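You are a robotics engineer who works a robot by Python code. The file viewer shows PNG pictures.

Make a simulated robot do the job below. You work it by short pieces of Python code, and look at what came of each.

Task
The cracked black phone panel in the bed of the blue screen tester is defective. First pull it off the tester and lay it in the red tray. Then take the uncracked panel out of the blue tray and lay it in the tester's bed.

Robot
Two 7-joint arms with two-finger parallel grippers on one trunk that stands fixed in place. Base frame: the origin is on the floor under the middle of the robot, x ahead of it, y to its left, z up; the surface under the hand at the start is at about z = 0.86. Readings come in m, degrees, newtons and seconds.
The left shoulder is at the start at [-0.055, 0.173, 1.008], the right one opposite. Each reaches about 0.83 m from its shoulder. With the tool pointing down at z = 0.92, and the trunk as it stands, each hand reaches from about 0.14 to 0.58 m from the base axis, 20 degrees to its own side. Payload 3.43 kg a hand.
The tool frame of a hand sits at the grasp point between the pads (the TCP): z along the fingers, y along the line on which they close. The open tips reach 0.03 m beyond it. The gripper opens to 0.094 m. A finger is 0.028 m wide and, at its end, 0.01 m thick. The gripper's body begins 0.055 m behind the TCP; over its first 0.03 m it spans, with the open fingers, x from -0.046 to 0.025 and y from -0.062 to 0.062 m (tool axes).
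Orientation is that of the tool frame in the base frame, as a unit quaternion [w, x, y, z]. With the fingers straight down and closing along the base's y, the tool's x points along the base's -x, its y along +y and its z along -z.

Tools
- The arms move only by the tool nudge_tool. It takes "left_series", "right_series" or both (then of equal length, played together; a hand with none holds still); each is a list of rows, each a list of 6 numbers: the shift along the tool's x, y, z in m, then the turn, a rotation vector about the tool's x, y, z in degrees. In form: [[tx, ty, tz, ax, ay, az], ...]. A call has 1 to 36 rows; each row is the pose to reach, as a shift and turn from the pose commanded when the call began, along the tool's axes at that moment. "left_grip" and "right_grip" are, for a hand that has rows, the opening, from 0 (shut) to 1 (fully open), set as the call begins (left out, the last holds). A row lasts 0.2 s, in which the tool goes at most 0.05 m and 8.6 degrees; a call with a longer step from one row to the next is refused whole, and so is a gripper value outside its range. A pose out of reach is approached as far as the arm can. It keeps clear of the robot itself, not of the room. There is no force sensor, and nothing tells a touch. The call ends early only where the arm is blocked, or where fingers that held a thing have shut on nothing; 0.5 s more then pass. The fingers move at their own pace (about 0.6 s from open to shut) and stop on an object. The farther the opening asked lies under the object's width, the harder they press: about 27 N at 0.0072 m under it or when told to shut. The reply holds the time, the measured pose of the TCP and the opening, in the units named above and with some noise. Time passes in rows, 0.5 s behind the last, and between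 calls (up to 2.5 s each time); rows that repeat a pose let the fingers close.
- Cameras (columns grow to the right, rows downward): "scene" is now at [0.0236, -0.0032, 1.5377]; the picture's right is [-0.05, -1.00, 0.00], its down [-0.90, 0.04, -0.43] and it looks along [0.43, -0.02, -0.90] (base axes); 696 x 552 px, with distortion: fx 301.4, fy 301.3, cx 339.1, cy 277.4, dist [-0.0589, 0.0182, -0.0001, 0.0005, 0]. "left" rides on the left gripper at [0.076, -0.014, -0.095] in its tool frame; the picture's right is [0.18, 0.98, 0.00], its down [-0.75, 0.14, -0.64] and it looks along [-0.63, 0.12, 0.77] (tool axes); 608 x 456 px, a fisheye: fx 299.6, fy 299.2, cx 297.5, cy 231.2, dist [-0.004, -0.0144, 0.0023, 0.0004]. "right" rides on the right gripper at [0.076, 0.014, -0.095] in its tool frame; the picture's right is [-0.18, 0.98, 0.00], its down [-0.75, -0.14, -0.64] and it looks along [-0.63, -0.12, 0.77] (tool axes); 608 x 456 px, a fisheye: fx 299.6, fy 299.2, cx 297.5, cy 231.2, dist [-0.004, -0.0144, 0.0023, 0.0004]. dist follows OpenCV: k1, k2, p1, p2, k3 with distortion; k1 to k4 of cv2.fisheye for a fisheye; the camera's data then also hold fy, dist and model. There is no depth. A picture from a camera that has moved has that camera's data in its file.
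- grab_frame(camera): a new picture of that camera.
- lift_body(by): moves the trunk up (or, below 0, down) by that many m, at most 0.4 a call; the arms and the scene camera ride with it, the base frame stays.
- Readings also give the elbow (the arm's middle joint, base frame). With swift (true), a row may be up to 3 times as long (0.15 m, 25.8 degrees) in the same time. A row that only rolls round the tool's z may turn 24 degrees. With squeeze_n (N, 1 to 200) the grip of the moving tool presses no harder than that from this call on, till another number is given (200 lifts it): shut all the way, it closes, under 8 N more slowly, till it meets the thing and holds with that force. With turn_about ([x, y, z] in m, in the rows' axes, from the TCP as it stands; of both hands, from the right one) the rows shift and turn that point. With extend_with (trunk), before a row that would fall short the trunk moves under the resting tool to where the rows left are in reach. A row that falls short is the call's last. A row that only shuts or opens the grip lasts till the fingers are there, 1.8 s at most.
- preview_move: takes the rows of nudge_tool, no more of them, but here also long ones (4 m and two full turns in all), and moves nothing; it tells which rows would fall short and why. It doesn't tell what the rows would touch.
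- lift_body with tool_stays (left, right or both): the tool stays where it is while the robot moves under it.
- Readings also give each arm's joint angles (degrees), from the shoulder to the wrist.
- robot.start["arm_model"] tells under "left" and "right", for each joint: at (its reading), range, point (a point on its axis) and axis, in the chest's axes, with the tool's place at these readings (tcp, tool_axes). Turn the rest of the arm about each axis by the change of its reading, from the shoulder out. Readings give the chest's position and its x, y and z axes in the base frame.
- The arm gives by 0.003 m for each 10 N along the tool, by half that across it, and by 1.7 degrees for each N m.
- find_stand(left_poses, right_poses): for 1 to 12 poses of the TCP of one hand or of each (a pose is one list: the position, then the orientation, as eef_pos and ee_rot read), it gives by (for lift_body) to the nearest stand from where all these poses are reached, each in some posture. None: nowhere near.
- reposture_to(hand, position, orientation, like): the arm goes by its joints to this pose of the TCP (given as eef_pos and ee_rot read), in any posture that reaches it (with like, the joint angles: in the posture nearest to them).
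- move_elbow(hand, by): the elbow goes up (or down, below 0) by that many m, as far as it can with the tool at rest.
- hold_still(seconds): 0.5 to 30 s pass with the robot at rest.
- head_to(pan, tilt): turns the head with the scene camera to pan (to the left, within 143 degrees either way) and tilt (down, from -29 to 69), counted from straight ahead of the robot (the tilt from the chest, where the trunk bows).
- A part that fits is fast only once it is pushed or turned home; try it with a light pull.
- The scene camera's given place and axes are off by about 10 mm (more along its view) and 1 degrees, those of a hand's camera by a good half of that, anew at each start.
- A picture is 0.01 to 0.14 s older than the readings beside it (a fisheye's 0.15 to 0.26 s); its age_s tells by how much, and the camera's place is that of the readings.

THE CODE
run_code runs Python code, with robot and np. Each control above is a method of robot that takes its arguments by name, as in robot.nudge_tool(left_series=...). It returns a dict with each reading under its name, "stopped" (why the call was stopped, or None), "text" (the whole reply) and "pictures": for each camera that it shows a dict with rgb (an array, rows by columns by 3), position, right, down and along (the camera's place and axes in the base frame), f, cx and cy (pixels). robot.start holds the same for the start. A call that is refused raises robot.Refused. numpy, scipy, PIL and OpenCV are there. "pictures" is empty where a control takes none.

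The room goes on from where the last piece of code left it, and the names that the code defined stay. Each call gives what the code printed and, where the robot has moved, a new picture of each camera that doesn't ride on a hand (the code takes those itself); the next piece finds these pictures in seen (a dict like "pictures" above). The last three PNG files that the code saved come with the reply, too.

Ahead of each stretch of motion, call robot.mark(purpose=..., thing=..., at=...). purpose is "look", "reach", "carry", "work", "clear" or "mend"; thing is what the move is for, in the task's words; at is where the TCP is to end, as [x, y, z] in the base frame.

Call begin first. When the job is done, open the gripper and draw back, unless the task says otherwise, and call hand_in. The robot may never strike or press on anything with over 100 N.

Request:
begin()

```text
The code runs in /workdir/runs/start0.
t: 0.0
left_eef_pos: [0.35, 0.0948, 1.0998]
left_ee_rot: [0.0, 0.0, 1.0, 0.0]
left_grip_width: 0.0942
left_joint angles: [-27.0, 13.4, 1.4, 83.9, -21.8, 85.4, 29.3]
left_elbow: [0.0816, 0.2324, 1.2967]
right_eef_pos: [0.3256, -0.161, 1.1291]
right_ee_rot: [0.0, 0.0, 1.0, -0.001]
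right_grip_width: 0.0942
right_joint angles: [-15.2, 4.9, 8.4, 86.2, -22.2, 89.5, 22.5]
right_elbow: [0.0468, -0.262, 1.3055]
trunk travel left (down, up): [-0.285, 0.051]
chest position: [-0.0861, -0.0001, 1.0125]
chest axes: [[0.9903, -0.0002, -0.1388], [0.0002, 1.0, 0.0], [0.1388, 0.0, 0.9903]]
head pan, tilt: [-2.7, 64.5]
at 0 s; pictures: scene
```

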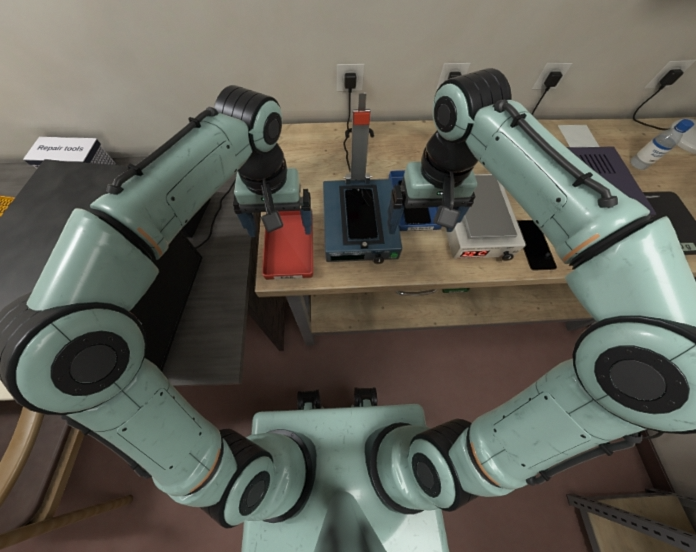

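```python
from PIL import Image
import cv2
print(robot.start.keys())
P={}
for c in ['scene','left','right']:
    r=robot.grab_frame(camera=c)
    p=r['pictures'][c]; P[c]=p
    print(c,{k:v for k,v in p.items() if k!='rgb'})
Image.fromarray(P['scene']['rgb'][70:320,220:560]).resize((1360,1000),Image.BICUBIC).save('s.png')
Image.fromarray(P['left']['rgb']).resize((1216,912),Image.BICUBIC).save('l.png')
Image.fromarray(P['right']['rgb']).resize((1216,912),Image.BICUBIC).save('r.png')
print(r['text'])
print(robot.start['arm_model'])
```

```text
dict_keys(['stopped', 'text', 't', 'left_eef_pos', 'left_ee_rot', 'left_grip_width', 'left_joint angles', 'left_elbow', 'right_eef_pos', 'right_ee_rot', 'right_grip_width', 'right_joint angles', 'right_elbow', 'trunk travel left (down, up)', 'chest position', 'chest axes', 'head pan, tilt', 'pictures', 'arm_model'])
scene {'position': array([ 0.0236, -0.0032,  1.5377]), 'right': array([-0.0478, -0.9989,  0.    ]), 'down': array([-0.9019,  0.0431, -0.4298]), 'along': array([ 0.4293, -0.0205, -0.9029]), 'f': 301.4, 'cx': 339.1, 'cy': 277.4, 'fy': 301.3, 'dist': array([-0.0589,  0.0182, -0.0001,  0.0005,  0.    ]), 'model': 'radial', 'age_s': 0.106}
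left {'position': array([0.2747, 0.0823, 1.1954]), 'right': array([-1.842e-01,  9.829e-01, -9.000e-04]), 'down': array([0.7539, 0.1418, 0.6415]), 'along': array([ 0.6307,  0.1174, -0.7672]), 'f': 299.6, 'cx': 297.5, 'cy': 231.2, 'fy': 299.2, 'dist': array([-0.004 , -0.0144,  0.0023,  0.0004]), 'model': 'fisheye', 'age_s': 0.173}
right {'position': array([ 0.249 , -0.1472,  1.2233]), 'right': array([1.852e-01, 9.827e-01, 7.000e-04]), 'down': array([ 0.7533, -0.1424,  0.6421]), 'along': array([ 0.6311, -0.1185, -0.7667]), 'f': 299.6, 'cx': 297.5, 'cy': 231.2, 'fy': 299.2, 'dist': array([-0.004 , -0.0144,  0.0023,  0.0004]), 'model': 'fisheye', 'age_s': 0.195}
taken
{'left': {'at': [-26.99, 13.44, 1.44, 83.87, -21.81, 85.44, 29.25], 'range': [[-129.0, 129.0], [-84.0, 118.0], [-147.0, 147.0], [2.0, 147.0], [-164.0, 164.0], [-115.0, 115.0], [-172.0, 172.0]], 'point': [[0.03, 0.1192, -0.1485], [0.03, 0.1734, 0.0], [0.05, 0.1961, 0.0919], [0.1271, 0.2307, 0.3041], [0.2143, 0.1946, 0.3419], [0.3908, 0.096, 0.3505], [0.4005, 0.096, 0.2812]], 'axis': [[0.0, 0.3429, 0.9394], [0.4538, 0.8371, -0.3056], [-0.2072, -0.2344, -0.9498], [0.4754, 0.8244, -0.3072], [-0.8723, 0.4872, -0.0424], [0.484, 0.8724, 0.068], [-0.1392, 0.0001, 0.9903]], 'slides': [False, False, False, False, False, False, False], 'tcp': [0.4193, 0.0959, 0.1475], 'tool_axes': [[-0.9903, 0.0001, -0.1392], [0.0002, 1.0, 0.0], [0.1392, -0.0001, -0.9903]]}, 'right': {'at': [-15.24, 4.89, 8.36, 86.21, -22.22, 89.5, 22.47], 'range': [[-129.0, 129.0], [-84.0, 118.0], [-147.0, 147.0], [2.0, 147.0], [-164.0, 164.0], [-115.0, 115.0], [-172.0, 172.0]], 'point': [[0.03, -0.1192, -0.1485], [0.03, -0.1734, 0.0], [0.0379, -0.2045, 0.0913], [0.0889, -0.2625, 0.3063], [0.1769, -0.2384, 0.351], [0.3624, -0.1611, 0.3753], [0.3721, -0.1611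, 0.306]], 'axis': [[0.0, 0.3429, -0.9394], [-0.2628, 0.9064, 0.3309], [0.0822, -0.3206, 0.9436], [-0.3998, 0.8567, 0.3259], [0.9164, 0.3819, 0.12], [-0.3783, 0.9242, -0.0529], [0.1391, 0.0002, -0.9903]], 'slides': [False, False, False, False, False, False, False], 'tcp': [0.3909, -0.1611, 0.1723], 'tool_axes': [[-0.9903, 0.0002, -0.1391], [0.0002, 1.0, 0.0003], [0.1391, 0.0002, -0.9903]]}}
at 0 s; pictures: s.png, l.png, r.png
```

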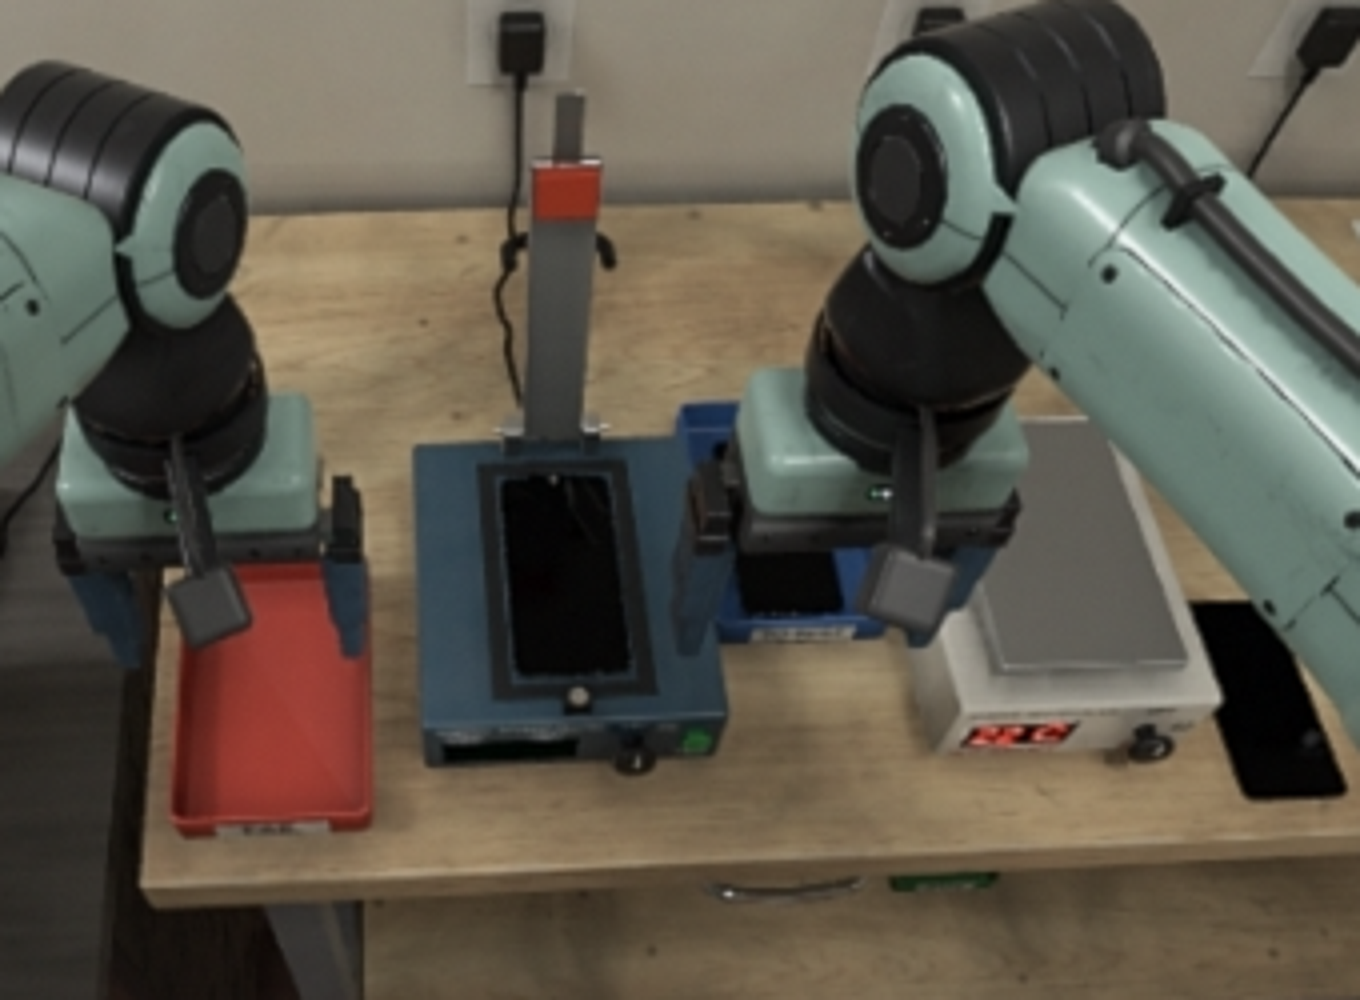

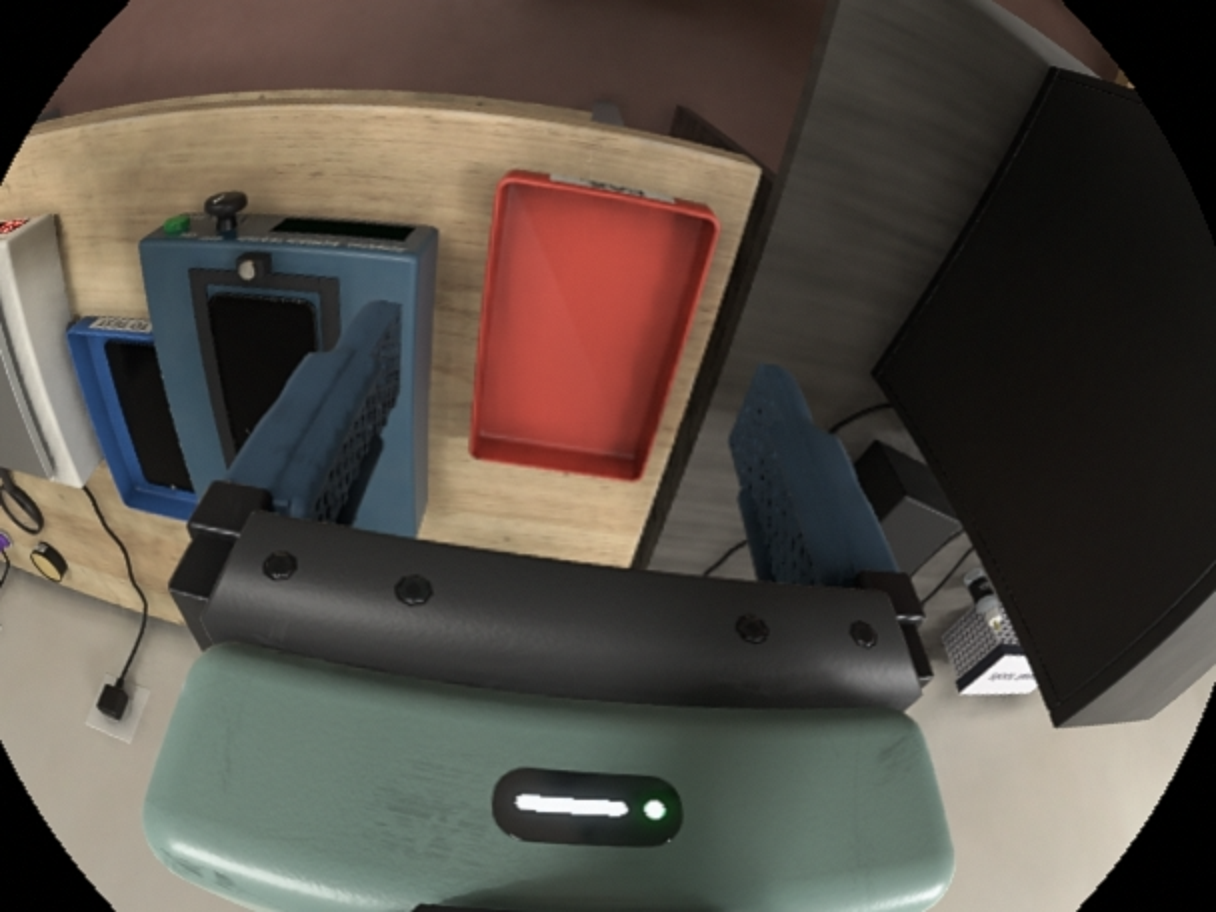

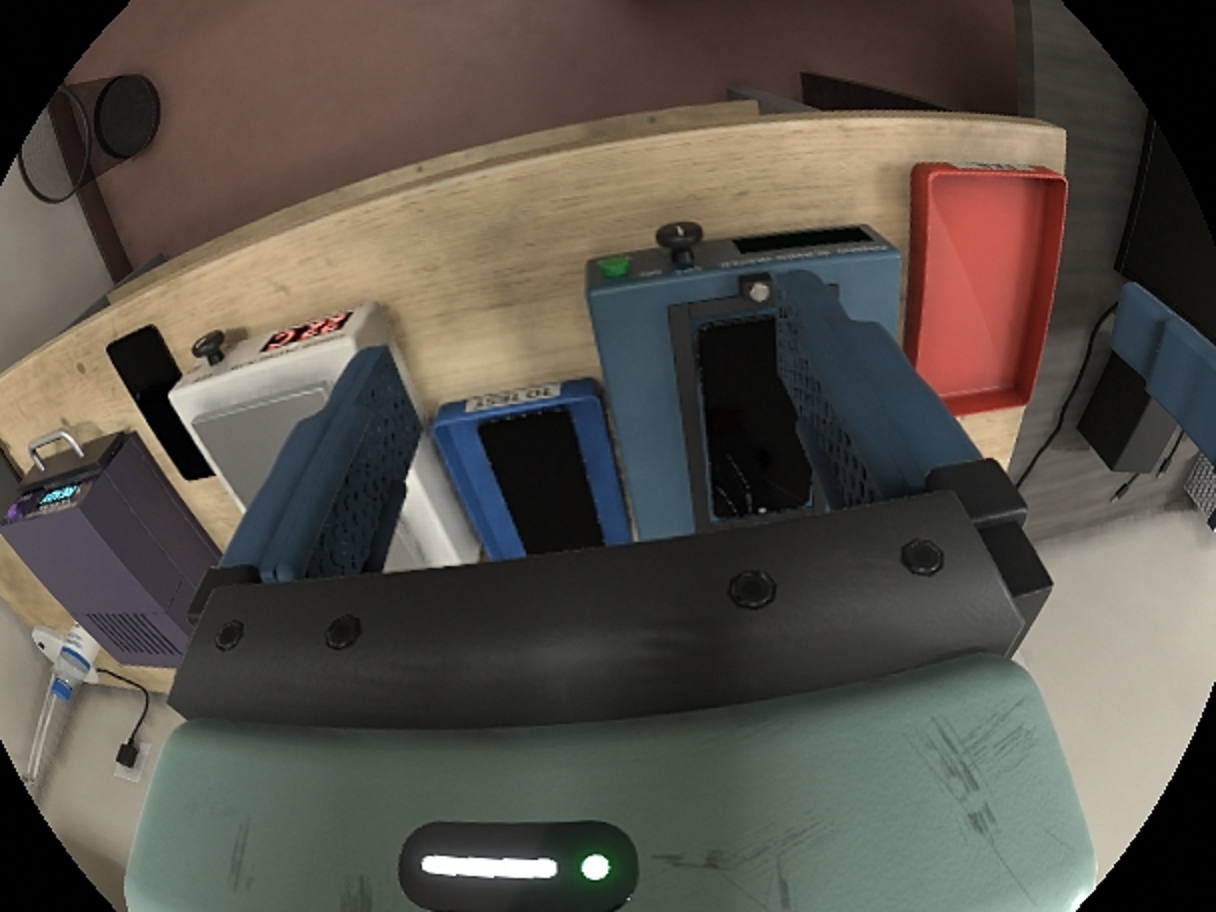

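```python
def grab(c,n=8):
    acc=[];pp=[]
    for i in range(n):
        r=robot.grab_frame(camera=c); p=r['pictures'][c]; acc.append(p['rgb'].astype(float)); pp.append(p)
    q=dict(p); q['rgb']=np.mean(acc,0)
    for k in ['position','right','down','along']: q[k]=np.mean([x[k] for x in pp],0)
    return q
def K(p): return np.array([[p['f'],0,p['cx']],[0,p['fy'],p['cy']],[0,0,1.]])
def Rm(p): return np.array([p['right'],p['down'],p['along']])
def ray(p,uv):
    pt=np.array(uv,float).reshape(1,1,2)
    if p['model']=='fisheye': n=cv2.fisheye.undistortPoints(pt,K(p),np.array(p['dist'],float))
    else: n=cv2.undistortPoints(pt,K(p),np.array(p['dist'],float))
    d=Rm(p).T@np.array([n[0,0,0],n[0,0,1],1]); return d/np.linalg.norm(d)
def proj(p,X):
    X=np.array(X,float).reshape(-1,3); c=(X-p['position'])@Rm(p).T
    if p['model']=='fisheye':
        r=np.hypot(c[:,0],c[:,1]); th=np.arctan2(r,c[:,2]); k=p['dist']
        td=th*(1+k[0]*th**2+k[1]*th**4+k[2]*th**6+k[3]*th**8)
        return np.c_[p['cx']+p['f']*td*c[:,0]/(r+1e-12),p['cy']+p['fy']*td*c[:,1]/(r+1e-12)]
    x=c[:,0]/c[:,2];y=c[:,1]/c[:,2];k1,k2,p1,p2,k3=p['dist'];r2=x*x+y*y;s=1+k1*r2+k2*r2**2+k3*r2**3
    return np.c_[p['cx']+p['f']*(x*s+2*p1*x*y+p2*(r2+2*x*x)),p['cy']+p['fy']*(y*s+p1*(r2+2*y*y)+2*p2*x*y)]
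def onz(p,uv,z):
    d=ray(p,uv); return p['position']+d*(z-p['position'][2])/d[2]
def tri(obs):
    A=np.zeros((3,3));b=np.zeros(3)
    for p,uv in obs:
        d=ray(p,uv);M=np.eye(3)-np.outer(d,d);A+=M;b+=M@p['position']
    X=np.linalg.solve(A,b)
    return X,[np.round(proj(p,X)[0]-uv,1) for p,uv in obs]
def crop(p,x0,y0,x1,y1,s,name,gamma=1.0,grid=10):
    im=np.clip(255*(np.clip(p['rgb'],0,255)/255.)**gamma,0,255).astype(np.uint8)[y0:y1,x0:x1]
    im=cv2.resize(im,None,fx=s,fy=s,interpolation=cv2.INTER_CUBIC)
    for x in range((x0+grid-1)//grid*grid,x1,grid):
        X=int((x-x0+.5)*s); cv2.line(im,(X,0),(X,8),(255,255,0),1)
        if x%(2*grid)==0: cv2.putText(im,str(x),(X-14,22),0,.45,(255,255,0),1)
    for y in range((y0+grid-1)//grid*grid,y1,grid):
        Y=int((y-y0+.5)*s); cv2.line(im,(0,Y),(8,Y),(255,255,0),1)
        if y%(2*grid)==0: cv2.putText(im,str(y),(10,Y+5),0,.45,(255,255,0),1)
    Image.fromarray(im).save(name)
P0={c:grab(c) for c in ['scene','left','right']}
crop(P0['scene'],315,160,445,275,10,'s.png',.6)
crop(P0['left'],25,85,235,275,6,'l.png',.6)
crop(P0['right'],205,100,465,290,5,'r.png',.6)
```

```text
at 0 s; pictures: s.png, l.png, r.png
```

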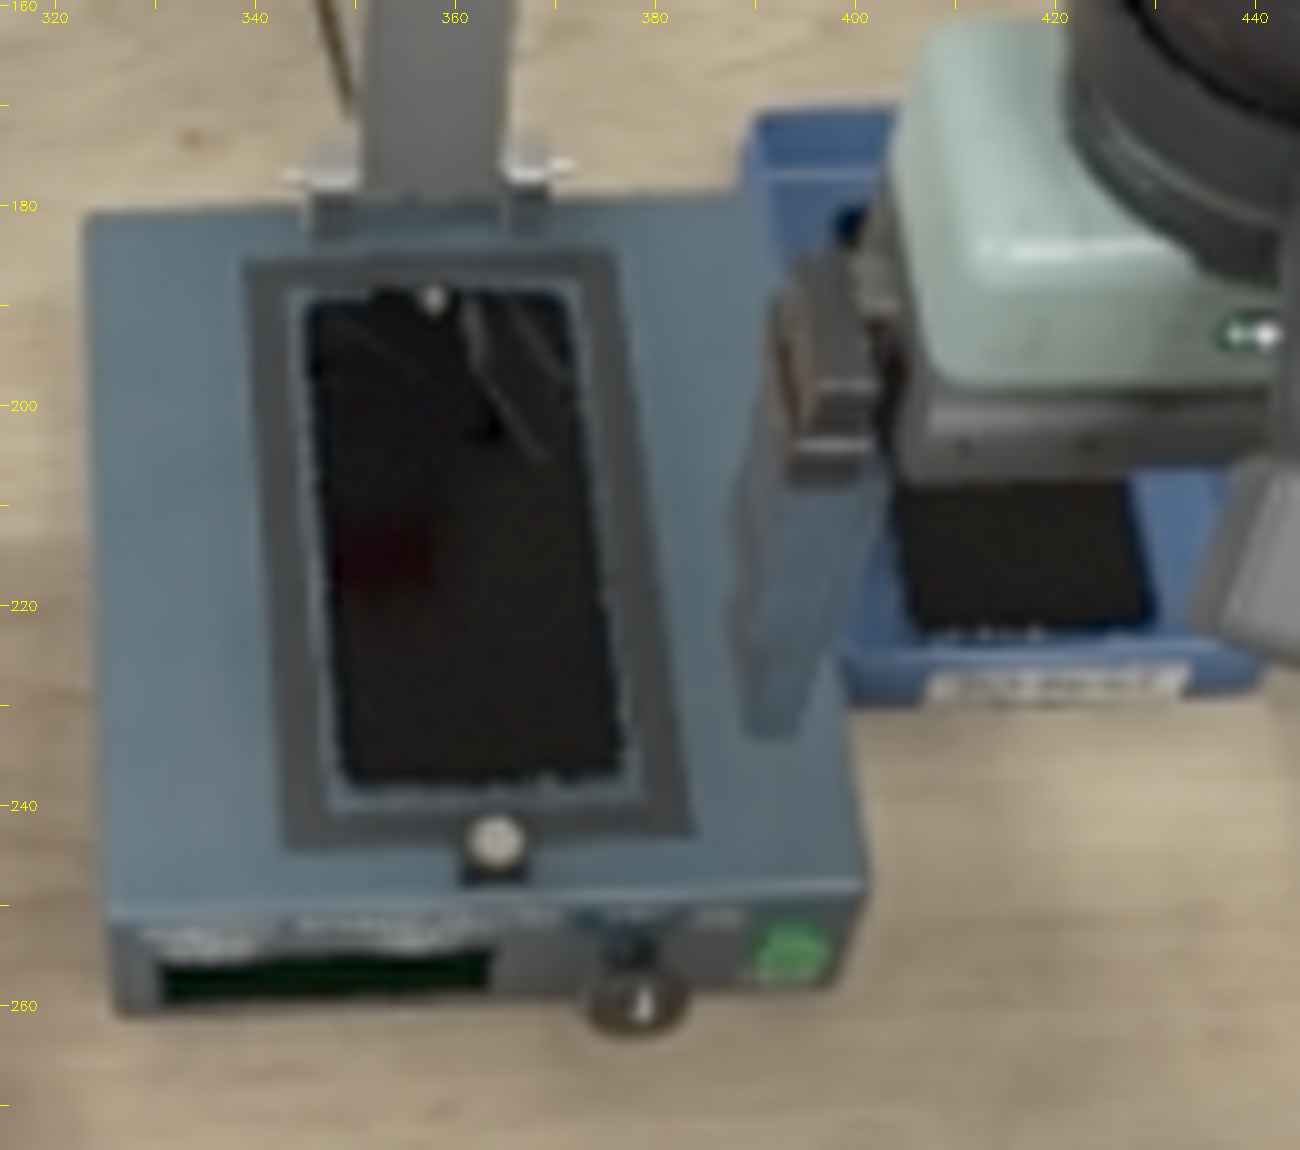

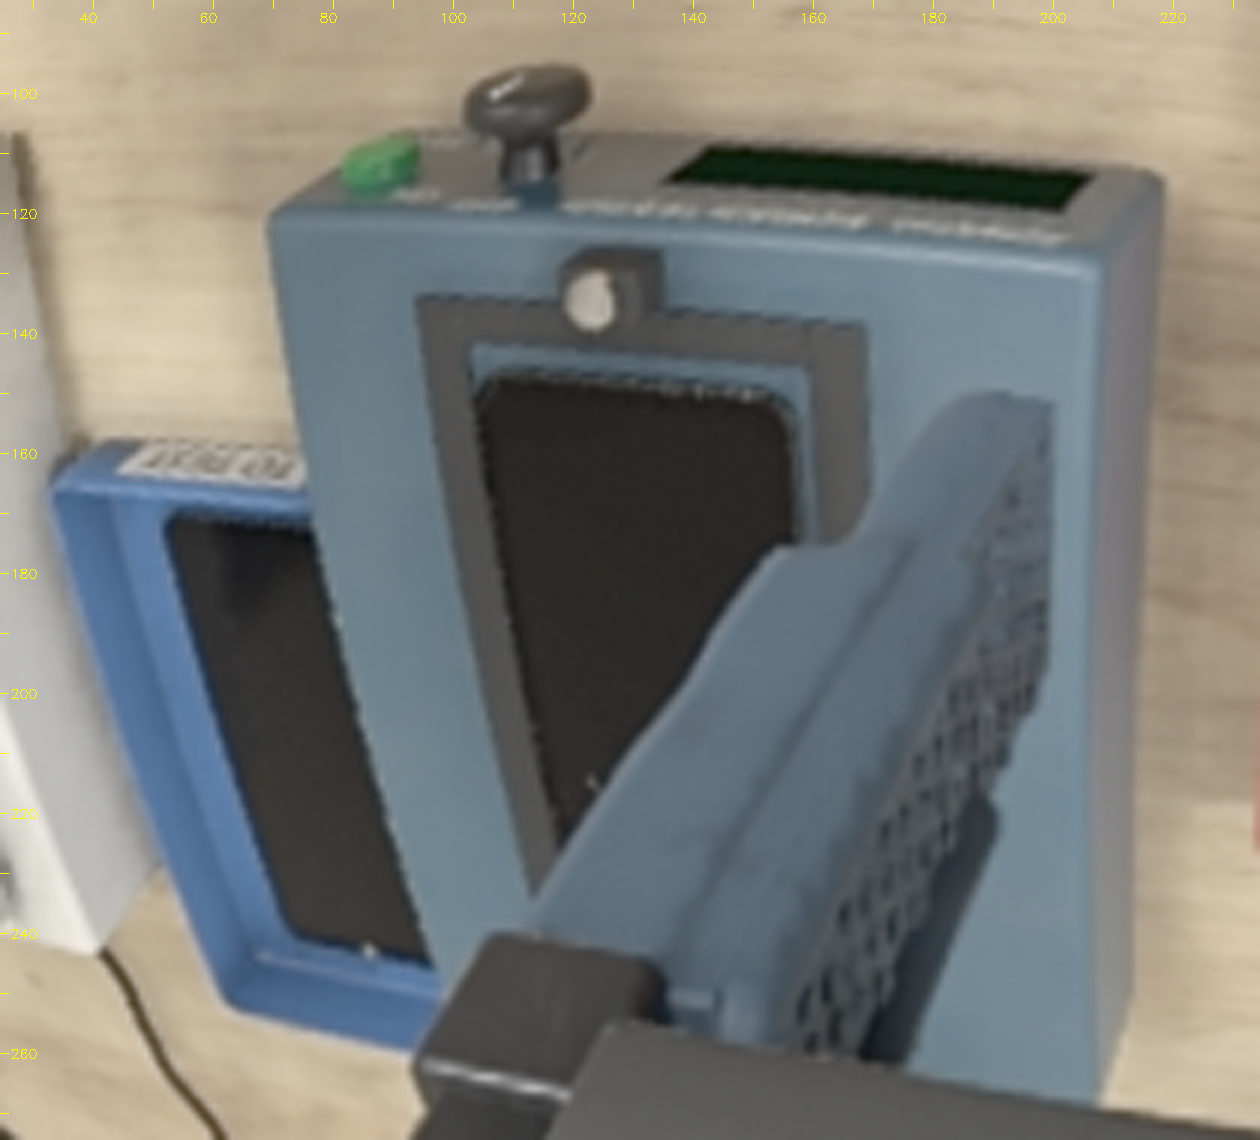

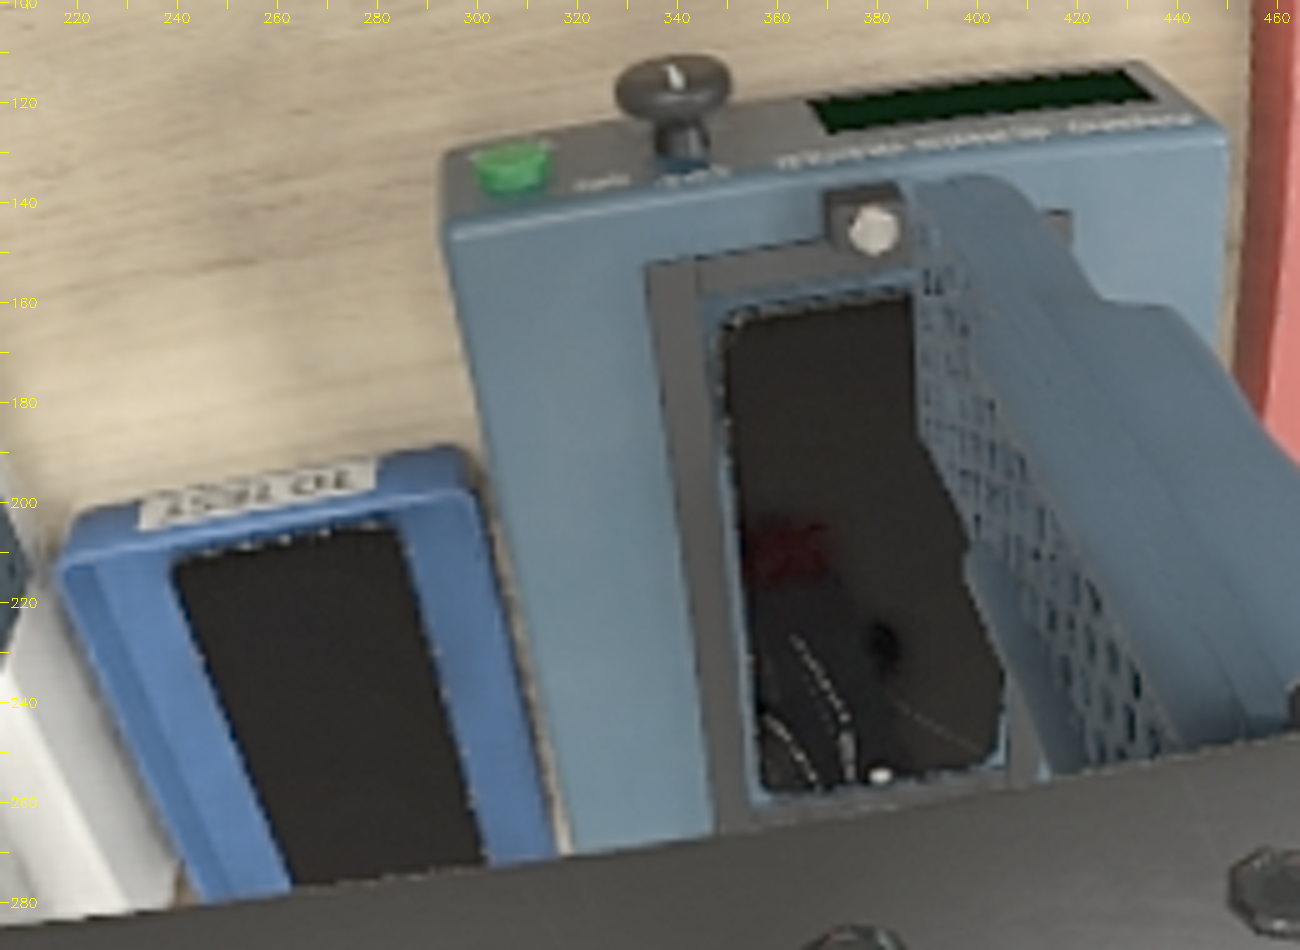

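```python
def C(x0,y0,s): return lambda X,Y:(x0+X/s-.5,y0+Y/s-.5)
s=C(315,160,10);l=C(25,85,6);rr=C(205,100,5)
F={'pin':dict(scene=s(496,840),left=l(590,301),right=rr(874,230)),
'bedNL':dict(scene=s(281,850),left=l(866,324),right=rr(1072,210)),
'bedNR':dict(scene=s(696,836),left=l(417,296),right=rr(645,263)),
'topNL':dict(scene=s(108,917),left=l(1098,266),right=rr(1226,137)),
'topNR':dict(scene=s(866,884),left=l(272,217),right=rr(450,237)),
'knob':dict(scene=s(645,1003),left=l(507,86),right=rr(675,75)),
'dot':dict(scene=s(434,298),right=rr(880,775)),
'crack':dict(scene=s(545,461),right=rr(793,636)),
'gNR':dict(scene=s(1160,626),left=l(161,515),right=rr(168,562)),
'gNL':dict(scene=s(912,634),right=rr(402,524)),
'btNR':dict(left=l(55,488),right=rr(62,562)),
'btNL':dict(scene=s(840,660),right=rr(472,490)),
}
for k,v in F.items():
    X,e=tri([(P0[c],uv) for c,uv in v.items()]);print(k,X.round(4),e)
    if 'left' in v and 'right' in v:
        X,e=tri([(P0[c],v[c]) for c in ['left','right']]);print('    LR',X.round(4),e)
crop(P0['scene'],245,195,345,305,10,'s.png',.8)
crop(P0['left'],215,60,395,260,5,'l.png',.8)
crop(P0['right'],430,45,560,225,6,'r.png',.8)
```

```text
pin [ 0.3967 -0.0813  0.9263] [array([0.4, 1.4]), array([ 0.2, -2.4]), array([1.6, 5.2])]
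    LR [ 0.3959 -0.082   0.924 ] [array([ 0.6, -3.9]), array([0.5, 3.7])]
bedNL [ 0.4022 -0.0305  0.916 ] [array([0.3, 1.6]), array([ 0.1, -2.2]), array([1.4, 5.1])]
    LR [ 0.4013 -0.0309  0.9135] [array([ 0.6, -3.9]), array([0.4, 3.5])]
bedNR [ 0.4041 -0.132   0.912 ] [array([0.5, 1.5]), array([ 0.1, -2. ]), array([1.9, 5. ])]
    LR [ 0.4034 -0.1332  0.9092] [array([ 0.5, -3.5]), array([0.5, 3.6])]
topNL [0.388  0.0113 0.9126] [array([0.5, 1.4]), array([ 0.4, -2.6]), array([1.4, 5. ])]
    LR [0.3871 0.0109 0.9103] [array([ 0.7, -4.2]), array([0.4, 3.6])]
topNR [ 0.3911 -0.174   0.907 ] [array([1. , 1.7]), array([-0.1, -0.8]), array([2.8, 4. ])]
    LR [ 0.3908 -0.1768  0.9024] [array([ 0.4, -2.4]), array([0.3, 2.5])]
knob [ 0.3664 -0.1176  0.8954] [array([0.5, 1.9]), array([-0.5, -2. ]), array([2.5, 5.7])]
    LR [ 0.3655 -0.1192  0.8905] [array([ 0.6, -3.9]), array([0.5, 3.9])]
dot [ 0.5851 -0.0804  0.9036] [array([-0.3,  0.9]), array([-0.3,  1.5])]
crack [ 0.5253 -0.1053  0.9046] [array([-0.2,  1.5]), array([-0. ,  2.8])]
gNR [ 0.4995 -0.2822  0.8576] [array([1.6, 1.2]), array([ 0., -0.]), array([3.1, 1.8])]
    LR [ 0.5024 -0.2892  0.8502] [array([ 0.2, -1.1]), array([0.2, 1.1])]
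gNL [ 0.5127 -0.2153  0.8386] [array([0.3, 1.4]), array([0.9, 2.3])]
btNR [ 0.485  -0.3154  0.8668] [array([ 0.2, -1.3]), array([0.2, 1.4])]
    LR [ 0.485  -0.3154  0.8668] [array([ 0.2, -1.3]), array([0.2, 1.4])]
btNL [ 0.4937 -0.1895  0.8545] [array([0.3, 1.4]), array([1. , 2.4])]
at 0 s; pictures: s.png, l.png, r.png
```

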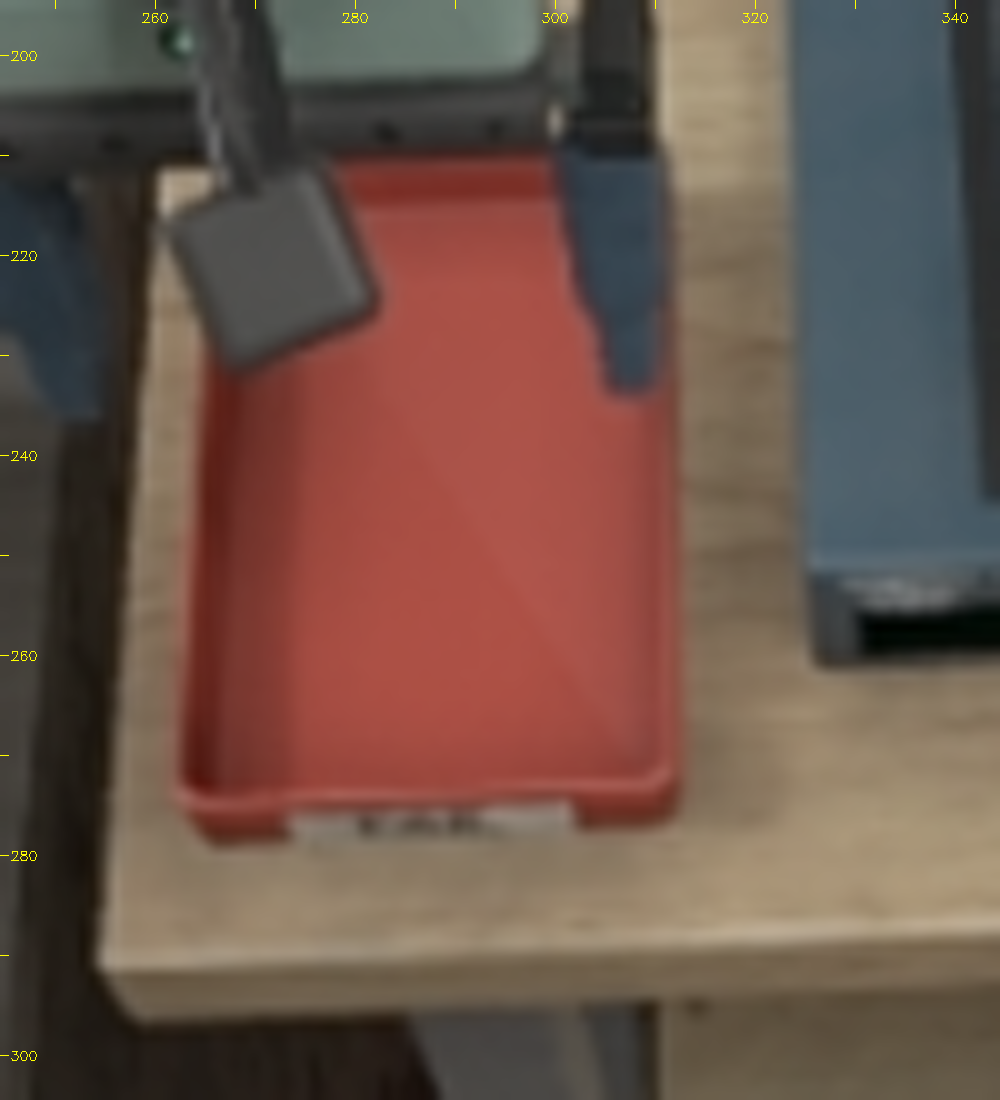

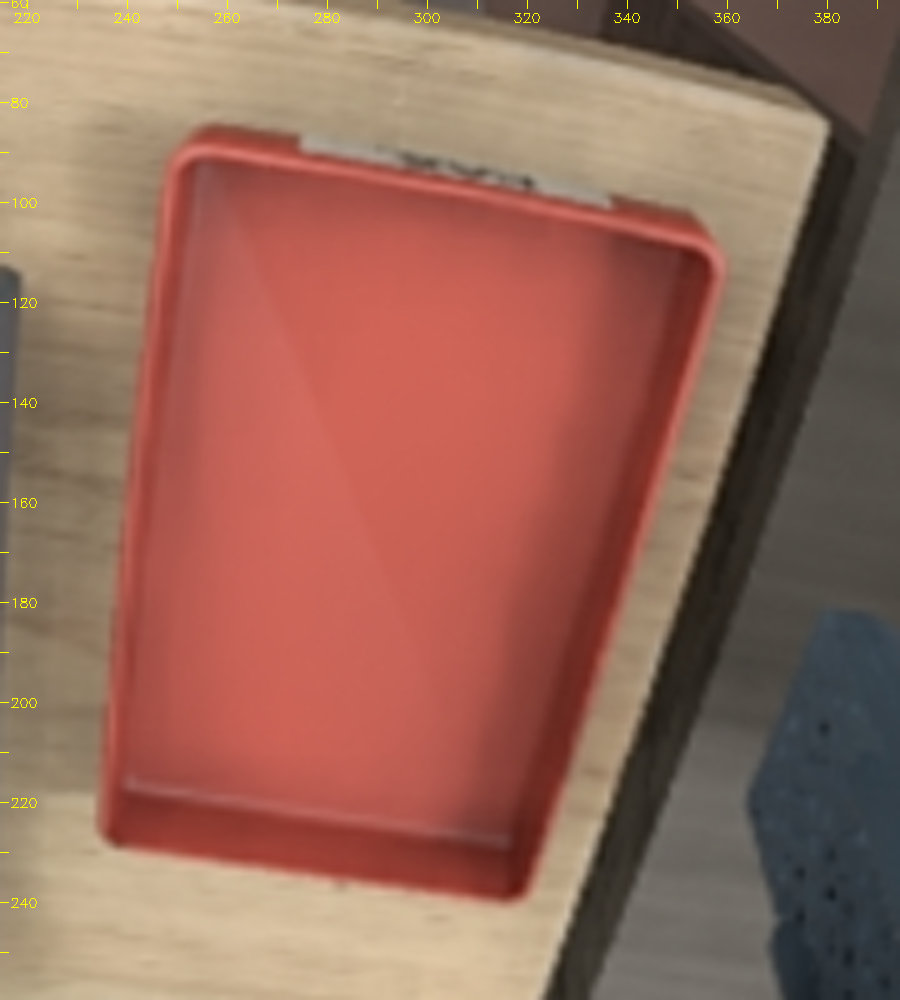

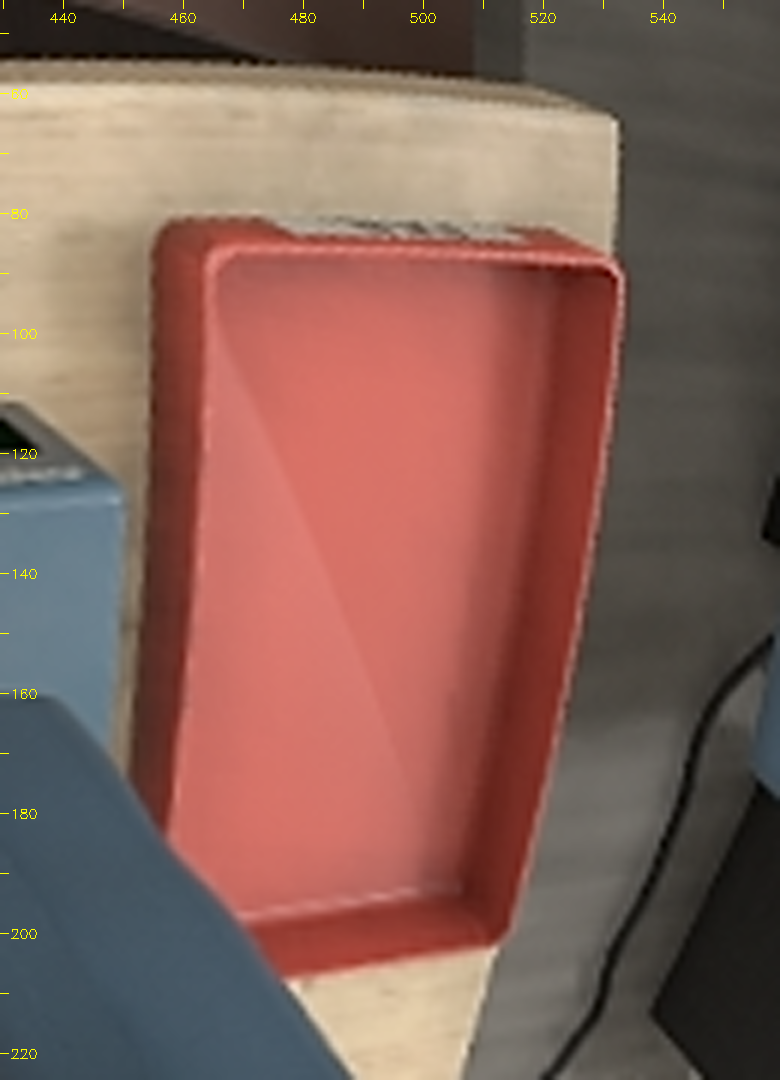

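```python
from scipy.optimize import least_squares
from scipy.spatial.transform import Rotation as Ro
s2=C(245,195,10);l2=C(215,60,5);r2=C(430,45,6)
F.update({'tabC':dict(scene=s2(98,970),left=l2(830,121),right=r2(619,118)),
'rNL':dict(scene=s2(186,799),left=l2(715,252),right=r2(617,265)),
'rNR':dict(scene=s2(667,779),left=l2(181,153),right=r2(216,254)),
'rFL':dict(left=l2(521,897),right=r2(502,942)),
'rFLb':dict(left=l2(511,843),right=r2(462,887)),
'labL':dict(scene=s2(285,816),left=l2(612,209),right=r2(532,239)),
'labR':dict(scene=s2(573,801),left=l2(299,150),right=r2(284,233)),
})
F['bedFL']=dict(scene=s(243,261));F['bedFR']=dict(scene=s(614,251));F['topFL']=dict(scene=s(86,215))
F['rFR']=dict(left=l2(104,840));F['rFRb']=dict(left=l2(124,780))
F['gdot']=dict(left=l(370,950));F['gFR']=dict(left=l(290,937));F['btFR']=dict(left=l(226,1006));F['btFL']=dict(scene=s(753,113))
F['gFL']=dict(scene=s(835,206))
F['pNL']=dict(scene=s(338,792),left=l(796,391));F['pNR']=dict(scene=s(630,780),left=l(472,371),right=rr(718,316));F['pFL']=dict(scene=s(303,293));F['pFR']=dict(scene=s(573,287),right=rr(760,799))
def adj(p,d):
    q=dict(p);R=Rm(p);q['position']=p['position']+R.T@d[:3]
    R2=Ro.from_rotvec(d[3:]).as_matrix().T@R
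    q['right'],q['down'],q['along']=R2;return q
names=list(F);cams=['scene','left','right']
X0=np.array([tri([(P0[c],uv) for c,uv in F[k].items()])[0] if len(F[k])>1 else onz(P0[list(F[k])[0]],list(F[k].values())[0],.88) for k in names])
groups=[['bedNL','bedNR','bedFL','bedFR'],['topNL','topNR','topFL'],['rNL','rNR','rFL','rFR'],['rFLb','rFRb'],['labL','labR'],['gNR','gNL','gFR','gFL','gdot'],['btNR','btNL','btFR','btFL'],['pNL','pNR','pFL','pFR','dot','crack']]
def res(v):
    D={c:v[6*i:6*i+6] for i,c in enumerate(cams)};X=dict(zip(names,v[18:].reshape(-1,3)))
    Q={c:adj(P0[c],D[c]) for c in cams};o=[]
    for k in names:
        for c,uv in F[k].items(): o+=list((proj(Q[c],X[k])[0]-uv)/.5)
    for c in cams:
        f=1 if c=='scene' else .6
        o+=list(D[c][:3]/(np.array([.006,.006,.01])*f))+list(D[c][3:]/(np.radians(.7)*f))
    for g in groups:
        z=np.array([X[k][2] for k in g]);o+=list((z-z.mean())/.0005)
    o.append((X['tabC'][2]-.86)/.008)
    return np.array(o)
sol=least_squares(res,np.r_[np.zeros(18),X0.ravel()],loss='soft_l1',x_scale=.01)
print(sol.cost)
for i,c in enumerate(cams): print(c,P0[c]['position'],sol.x[6*i:6*i+3].round(4),np.degrees(sol.x[6*i+3:6*i+6]).round(2))
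XX=dict(zip(names,sol.x[18:].reshape(-1,3)))
for k in names: print(k,XX[k].round(4))
crop(P0['left'],80,130,480,350,3,'l.png',.6)
crop(P0['right'],90,120,530,350,3,'r.png',.6)
crop(P0['scene'],320,80,400,190,10,'s.png',.6)
```

```text
12.687999735527068
scene [ 0.0236 -0.0032  1.5377] [-0.0008  0.0024 -0.001 ] [-0.1   0.34  0.04]
left [0.2747 0.0823 1.1954] [-0.0013 -0.0012 -0.011 ] [-0.07  0.22 -0.06]
right [ 0.249  -0.1472  1.2233] [0.0019 0.0022 0.0051] [-0.09  0.06  0.53]
pin [ 0.392  -0.083   0.9343]
bedNL [ 0.3986 -0.0331  0.9218]
bedNR [ 0.3983 -0.132   0.9219]
topNL [0.3855 0.0085 0.9169]
topNR [ 0.3854 -0.173   0.9171]
knob [ 0.3618 -0.1181  0.9038]
dot [ 0.5644 -0.0836  0.9252]
crack [ 0.508  -0.1067  0.9252]
gNR [ 0.4904 -0.2784  0.8697]
gNL [ 0.4913 -0.2084  0.8697]
btNR [ 0.473  -0.3025  0.8865]
btNL [ 0.4727 -0.1844  0.8865]
tabC [0.3149 0.1872 0.8566]
rNL [0.346  0.1613 0.887 ]
rNR [0.3459 0.0452 0.8871]
rFL [0.5364 0.1616 0.887 ]
rFLb [0.5332 0.1593 0.8661]
labL [0.3436 0.1388 0.8785]
labR [0.3438 0.0689 0.8783]
bedFL [ 0.5821 -0.0331  0.9219]
bedFR [ 0.5812 -0.1322  0.9219]
topFL [0.6048 0.0082 0.917 ]
rFR [0.5367 0.0439 0.887 ]
rFRb [0.5312 0.046  0.8661]
gdot [ 0.6414 -0.2441  0.8697]
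gFR [ 0.6432 -0.2787  0.8697]
btFR [ 0.6639 -0.3054  0.8865]
btFL [ 0.6642 -0.1857  0.8865]
gFL [ 0.6433 -0.2099  0.8697]
pNL [ 0.4116 -0.0462  0.9252]
pNR [ 0.4123 -0.1178  0.9253]
pFL [ 0.5674 -0.0482  0.9252]
pFR [ 0.5664 -0.1192  0.9252]
at 0 s; pictures: l.png, r.png, s.png
```

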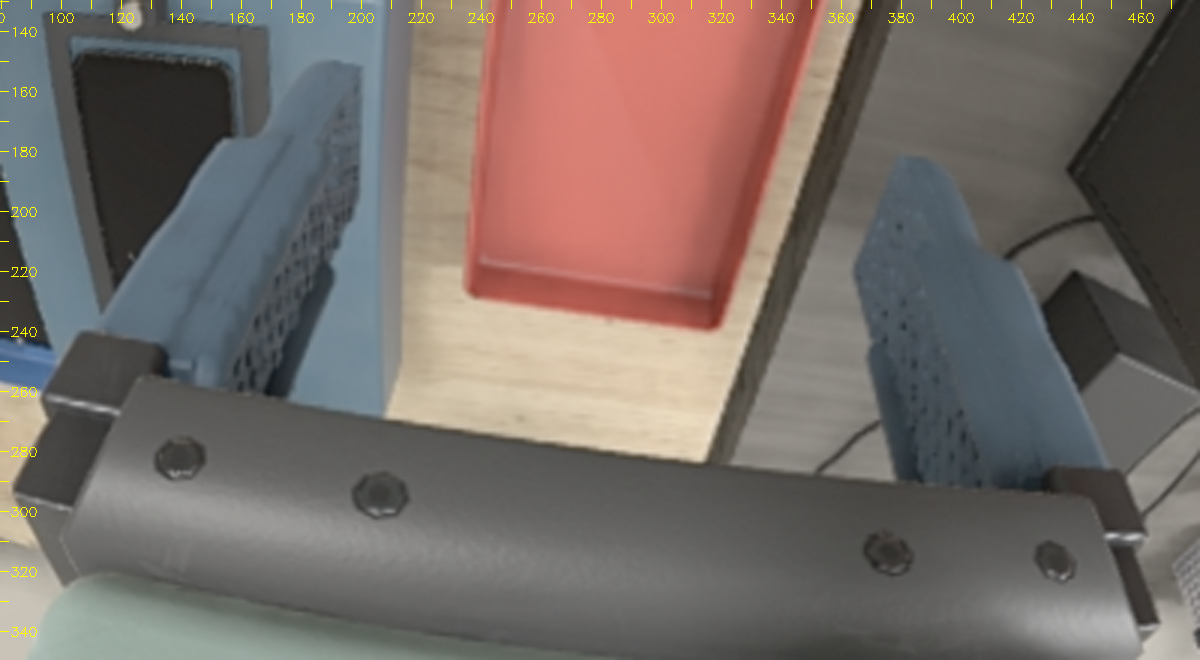

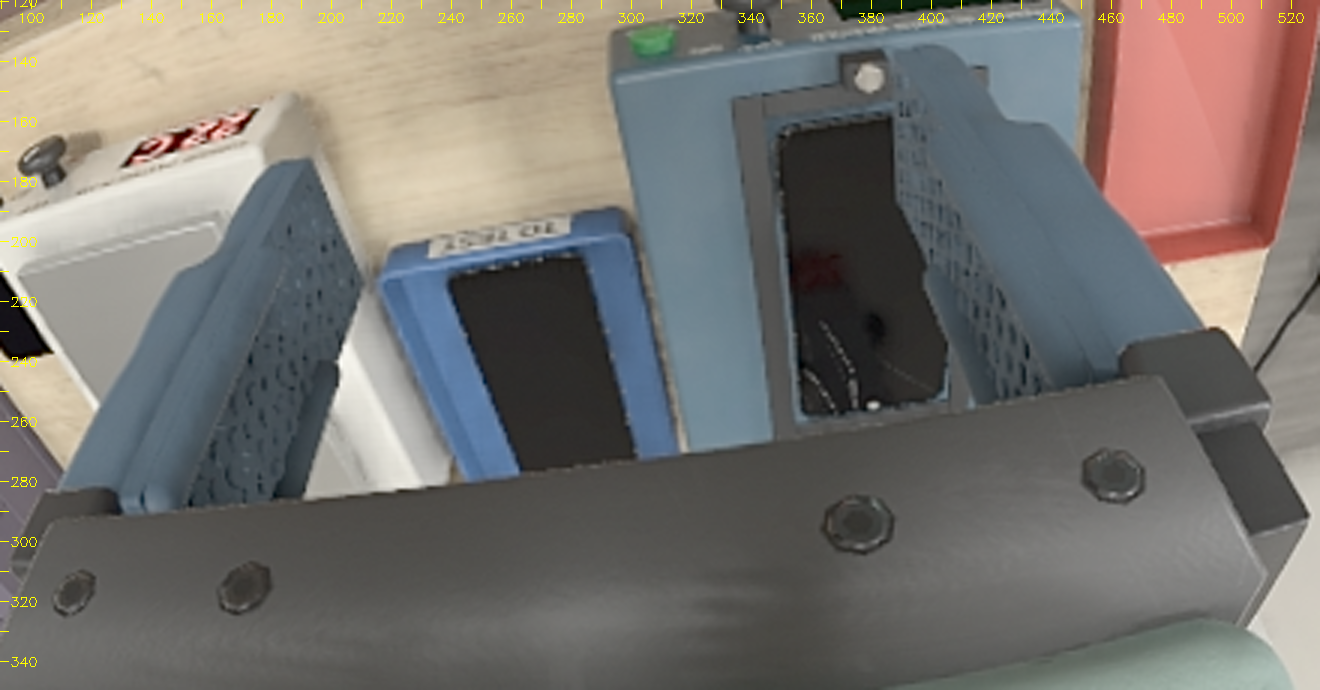

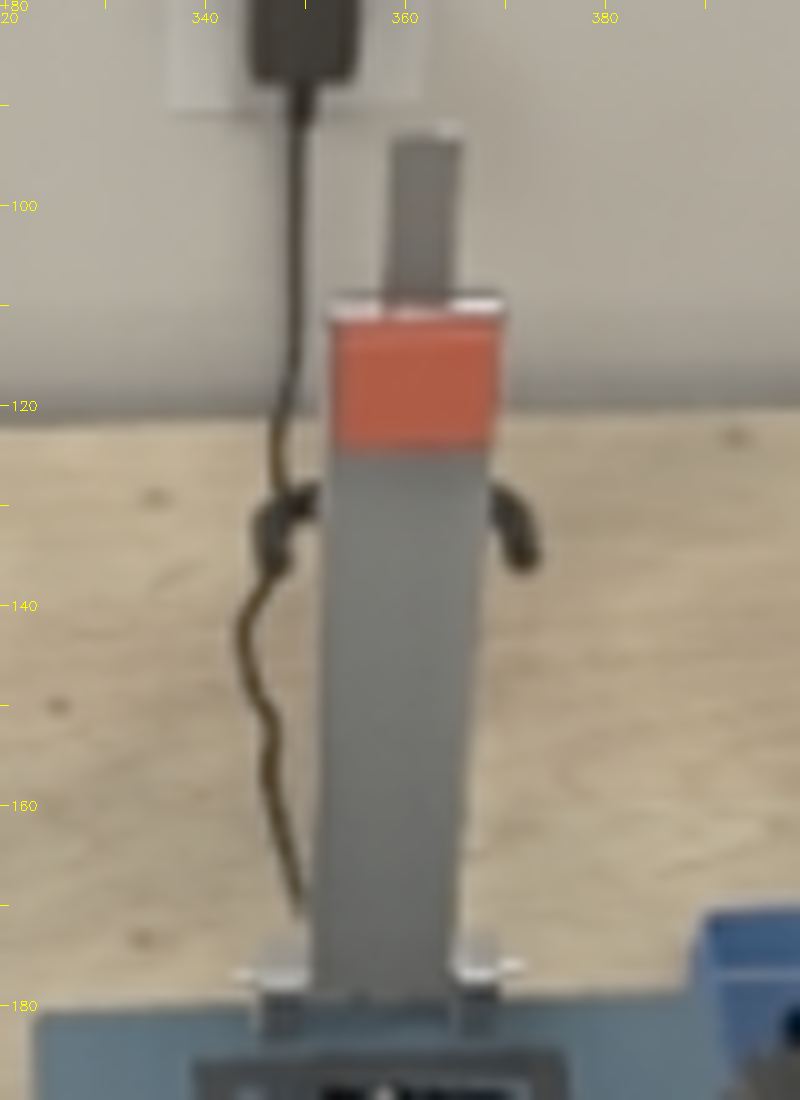

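```python
l3=C(80,130,3);r3=C(90,120,3)
G={'left':[l3(180,457),l3(380,495),l3(888,553),l3(1055,561),l3(360,66),l3(898,157),l3(358,205),l3(853,272)],
   'right':[r3(74,592),r3(245,587),r3(857,524),r3(1113,475),r3(310,159),r3(890,52),r3(363,288),r3(895,205)]}
def q2R(q): return Ro.from_quat([q[1],q[2],q[3],q[0]]).as_matrix()
st=robot.start
TC={}
for c in ['left','right']:
    R=q2R(st[c+'_ee_rot']);t=np.array(st[c+'_eef_pos']);p=dict(P0[c])
    p['position']=R.T@(p['position']-t)
    for k in ['right','down','along']:p[k]=R.T@p[k]
    TC[c]=p;print(c,p['position'],p['right'],p['down'],p['along'])
def gpts(g):
    xs,zs,y1,y2,xa,xb,za=g
    return np.array([[xs,-y2,zs],[xs,-y1,zs],[xs,y1,zs],[xs,y2,zs],[xa,-.0471,za],[xa,.0471,za],[xb,-.0471,za],[xb,.0471,za]])
def res2(v):
    o=list(res(v[:-7]));g=v[-7:]
    for i,c in [(1,'left'),(2,'right')]:
        e=proj(adj(TC[c],v[6*i:6*i+6]),gpts(g))-np.array(G[c]);e[:4]/=.4;e[4:]/=1.5;o+=list(e.ravel())
    o+=[(g[6]-.029)/.002,(g[4]+g[5])/.002]
    return np.array(o)
sol2=least_squares(res2,np.r_[sol.x,[.025,-.06,.018,.038,.01,-.01,.03]],loss='soft_l1',x_scale=.01)
v=sol2.x;print(sol2.cost,v[-7:].round(4));print(res2(v)[-34:].round(1))
for i,c in enumerate(cams): print(c,v[6*i:6*i+3].round(4),np.degrees(v[6*i+3:6*i+6]).round(2))
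XX=dict(zip(names,v[18:-7].reshape(-1,3)))
for k in names: print(k,XX[k].round(4))
dn=[0,0,1,0]
for kw in [dict(left_poses=[[.49,-.083,.95]+dn,[.44,.103,.895]+dn,[.49,-.083,1.0]+dn]),dict(right_poses=[[.565,-.244,.892]+dn,[.565,-.244,1.0]+dn,[.49,-.083,.95]+dn]),dict(left_poses=[[.49,-.083,.95]+dn,[.44,.103,.895]+dn,[.49,-.083,1.0]+dn],right_poses=[[.565,-.244,.892]+dn,[.565,-.244,1.0]+dn,[.49,-.083,.95]+dn])]:
    print(robot.find_stand(**kw))
```

```text
left [ 0.0753 -0.0125 -0.0956] [1.842e-01 9.829e-01 9.000e-04] [-0.7539  0.1418 -0.6415] [-0.6307  0.1174  0.7672]
right [ 0.0766      0.01361157 -0.09422741] [-0.1852      0.98269663 -0.0026654 ] [-0.7533     -0.14368391 -0.64181392] [-0.6311     -0.11696636  0.76693547]
17.529262659063495 [ 0.023  -0.0612  0.0218  0.0399  0.0139 -0.0138  0.0297]
[-0.4  0.3  0.3 -0.3 -0.1 -0.1 -0.1 -0.   0.8  0.4  0.5  0.   0.8 -0.8
 -0.2  1.  -0.1 -0.1 -0.1  0.3  0.2 -0.4 -0.2  0.3 -0.4 -0.2  0.4  0.1
  0.4  0.3  0.5 -0.5  0.4  0. ]
scene [-0.0035  0.0032 -0.0092] [-0.    0.31 -0.07]
left [ 0.0031  0.0002 -0.0116] [-0.24  0.29 -0.25]
right [0.003  0.0059 0.0028] [0.05 0.05 0.37]
pin [ 0.3954 -0.081   0.9318]
bedNL [ 0.402  -0.0301  0.9191]
bedNR [ 0.402  -0.131   0.9191]
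topNL [0.3884 0.0121 0.9142]
topNR [ 0.389  -0.1728  0.9141]
knob [ 0.3649 -0.1169  0.9004]
dot [ 0.5712 -0.0813  0.9223]
crack [ 0.5139 -0.1049  0.9224]
gNR [ 0.4969 -0.2806  0.865 ]
gNL [ 0.4975 -0.209   0.865 ]
btNR [ 0.4794 -0.3056  0.8819]
btNL [ 0.4787 -0.1845  0.8819]
tabC [0.3158 0.1928 0.8544]
rNL [0.3476 0.167  0.8846]
rNR [0.3479 0.0492 0.8846]
rFL [0.541  0.1679 0.8844]
rFLb [0.5382 0.1658 0.8626]
labL [0.3452 0.144  0.8761]
labR [0.3456 0.0733 0.8758]
bedFL [ 0.589  -0.03    0.9191]
bedFR [ 0.5883 -0.1308  0.9191]
topFL [0.612  0.0121 0.9141]
rFR [0.5417 0.0486 0.8845]
rFRb [0.5367 0.0506 0.8626]
gdot [ 0.6516 -0.2456  0.865 ]
gFR [ 0.6536 -0.2811  0.865 ]
btFR [ 0.6752 -0.3086  0.8819]
btFL [ 0.6742 -0.1855  0.8819]
gFL [ 0.6528 -0.2101  0.865 ]
pNL [ 0.4152 -0.0436  0.9223]
pNR [ 0.4163 -0.1164  0.9225]
pFL [ 0.574  -0.0453  0.9224]
pFR [ 0.5734 -0.1176  0.9224]
{'stopped': None, 'text': 'by: None', 'by': None, 'pictures': {}}
{'stopped': None, 'text': 'by: None', 'by': None, 'pictures': {}}
{'stopped': None, 'text': 'by: None', 'by': None, 'pictures': {}}
at 0 s; pictures: scene
```

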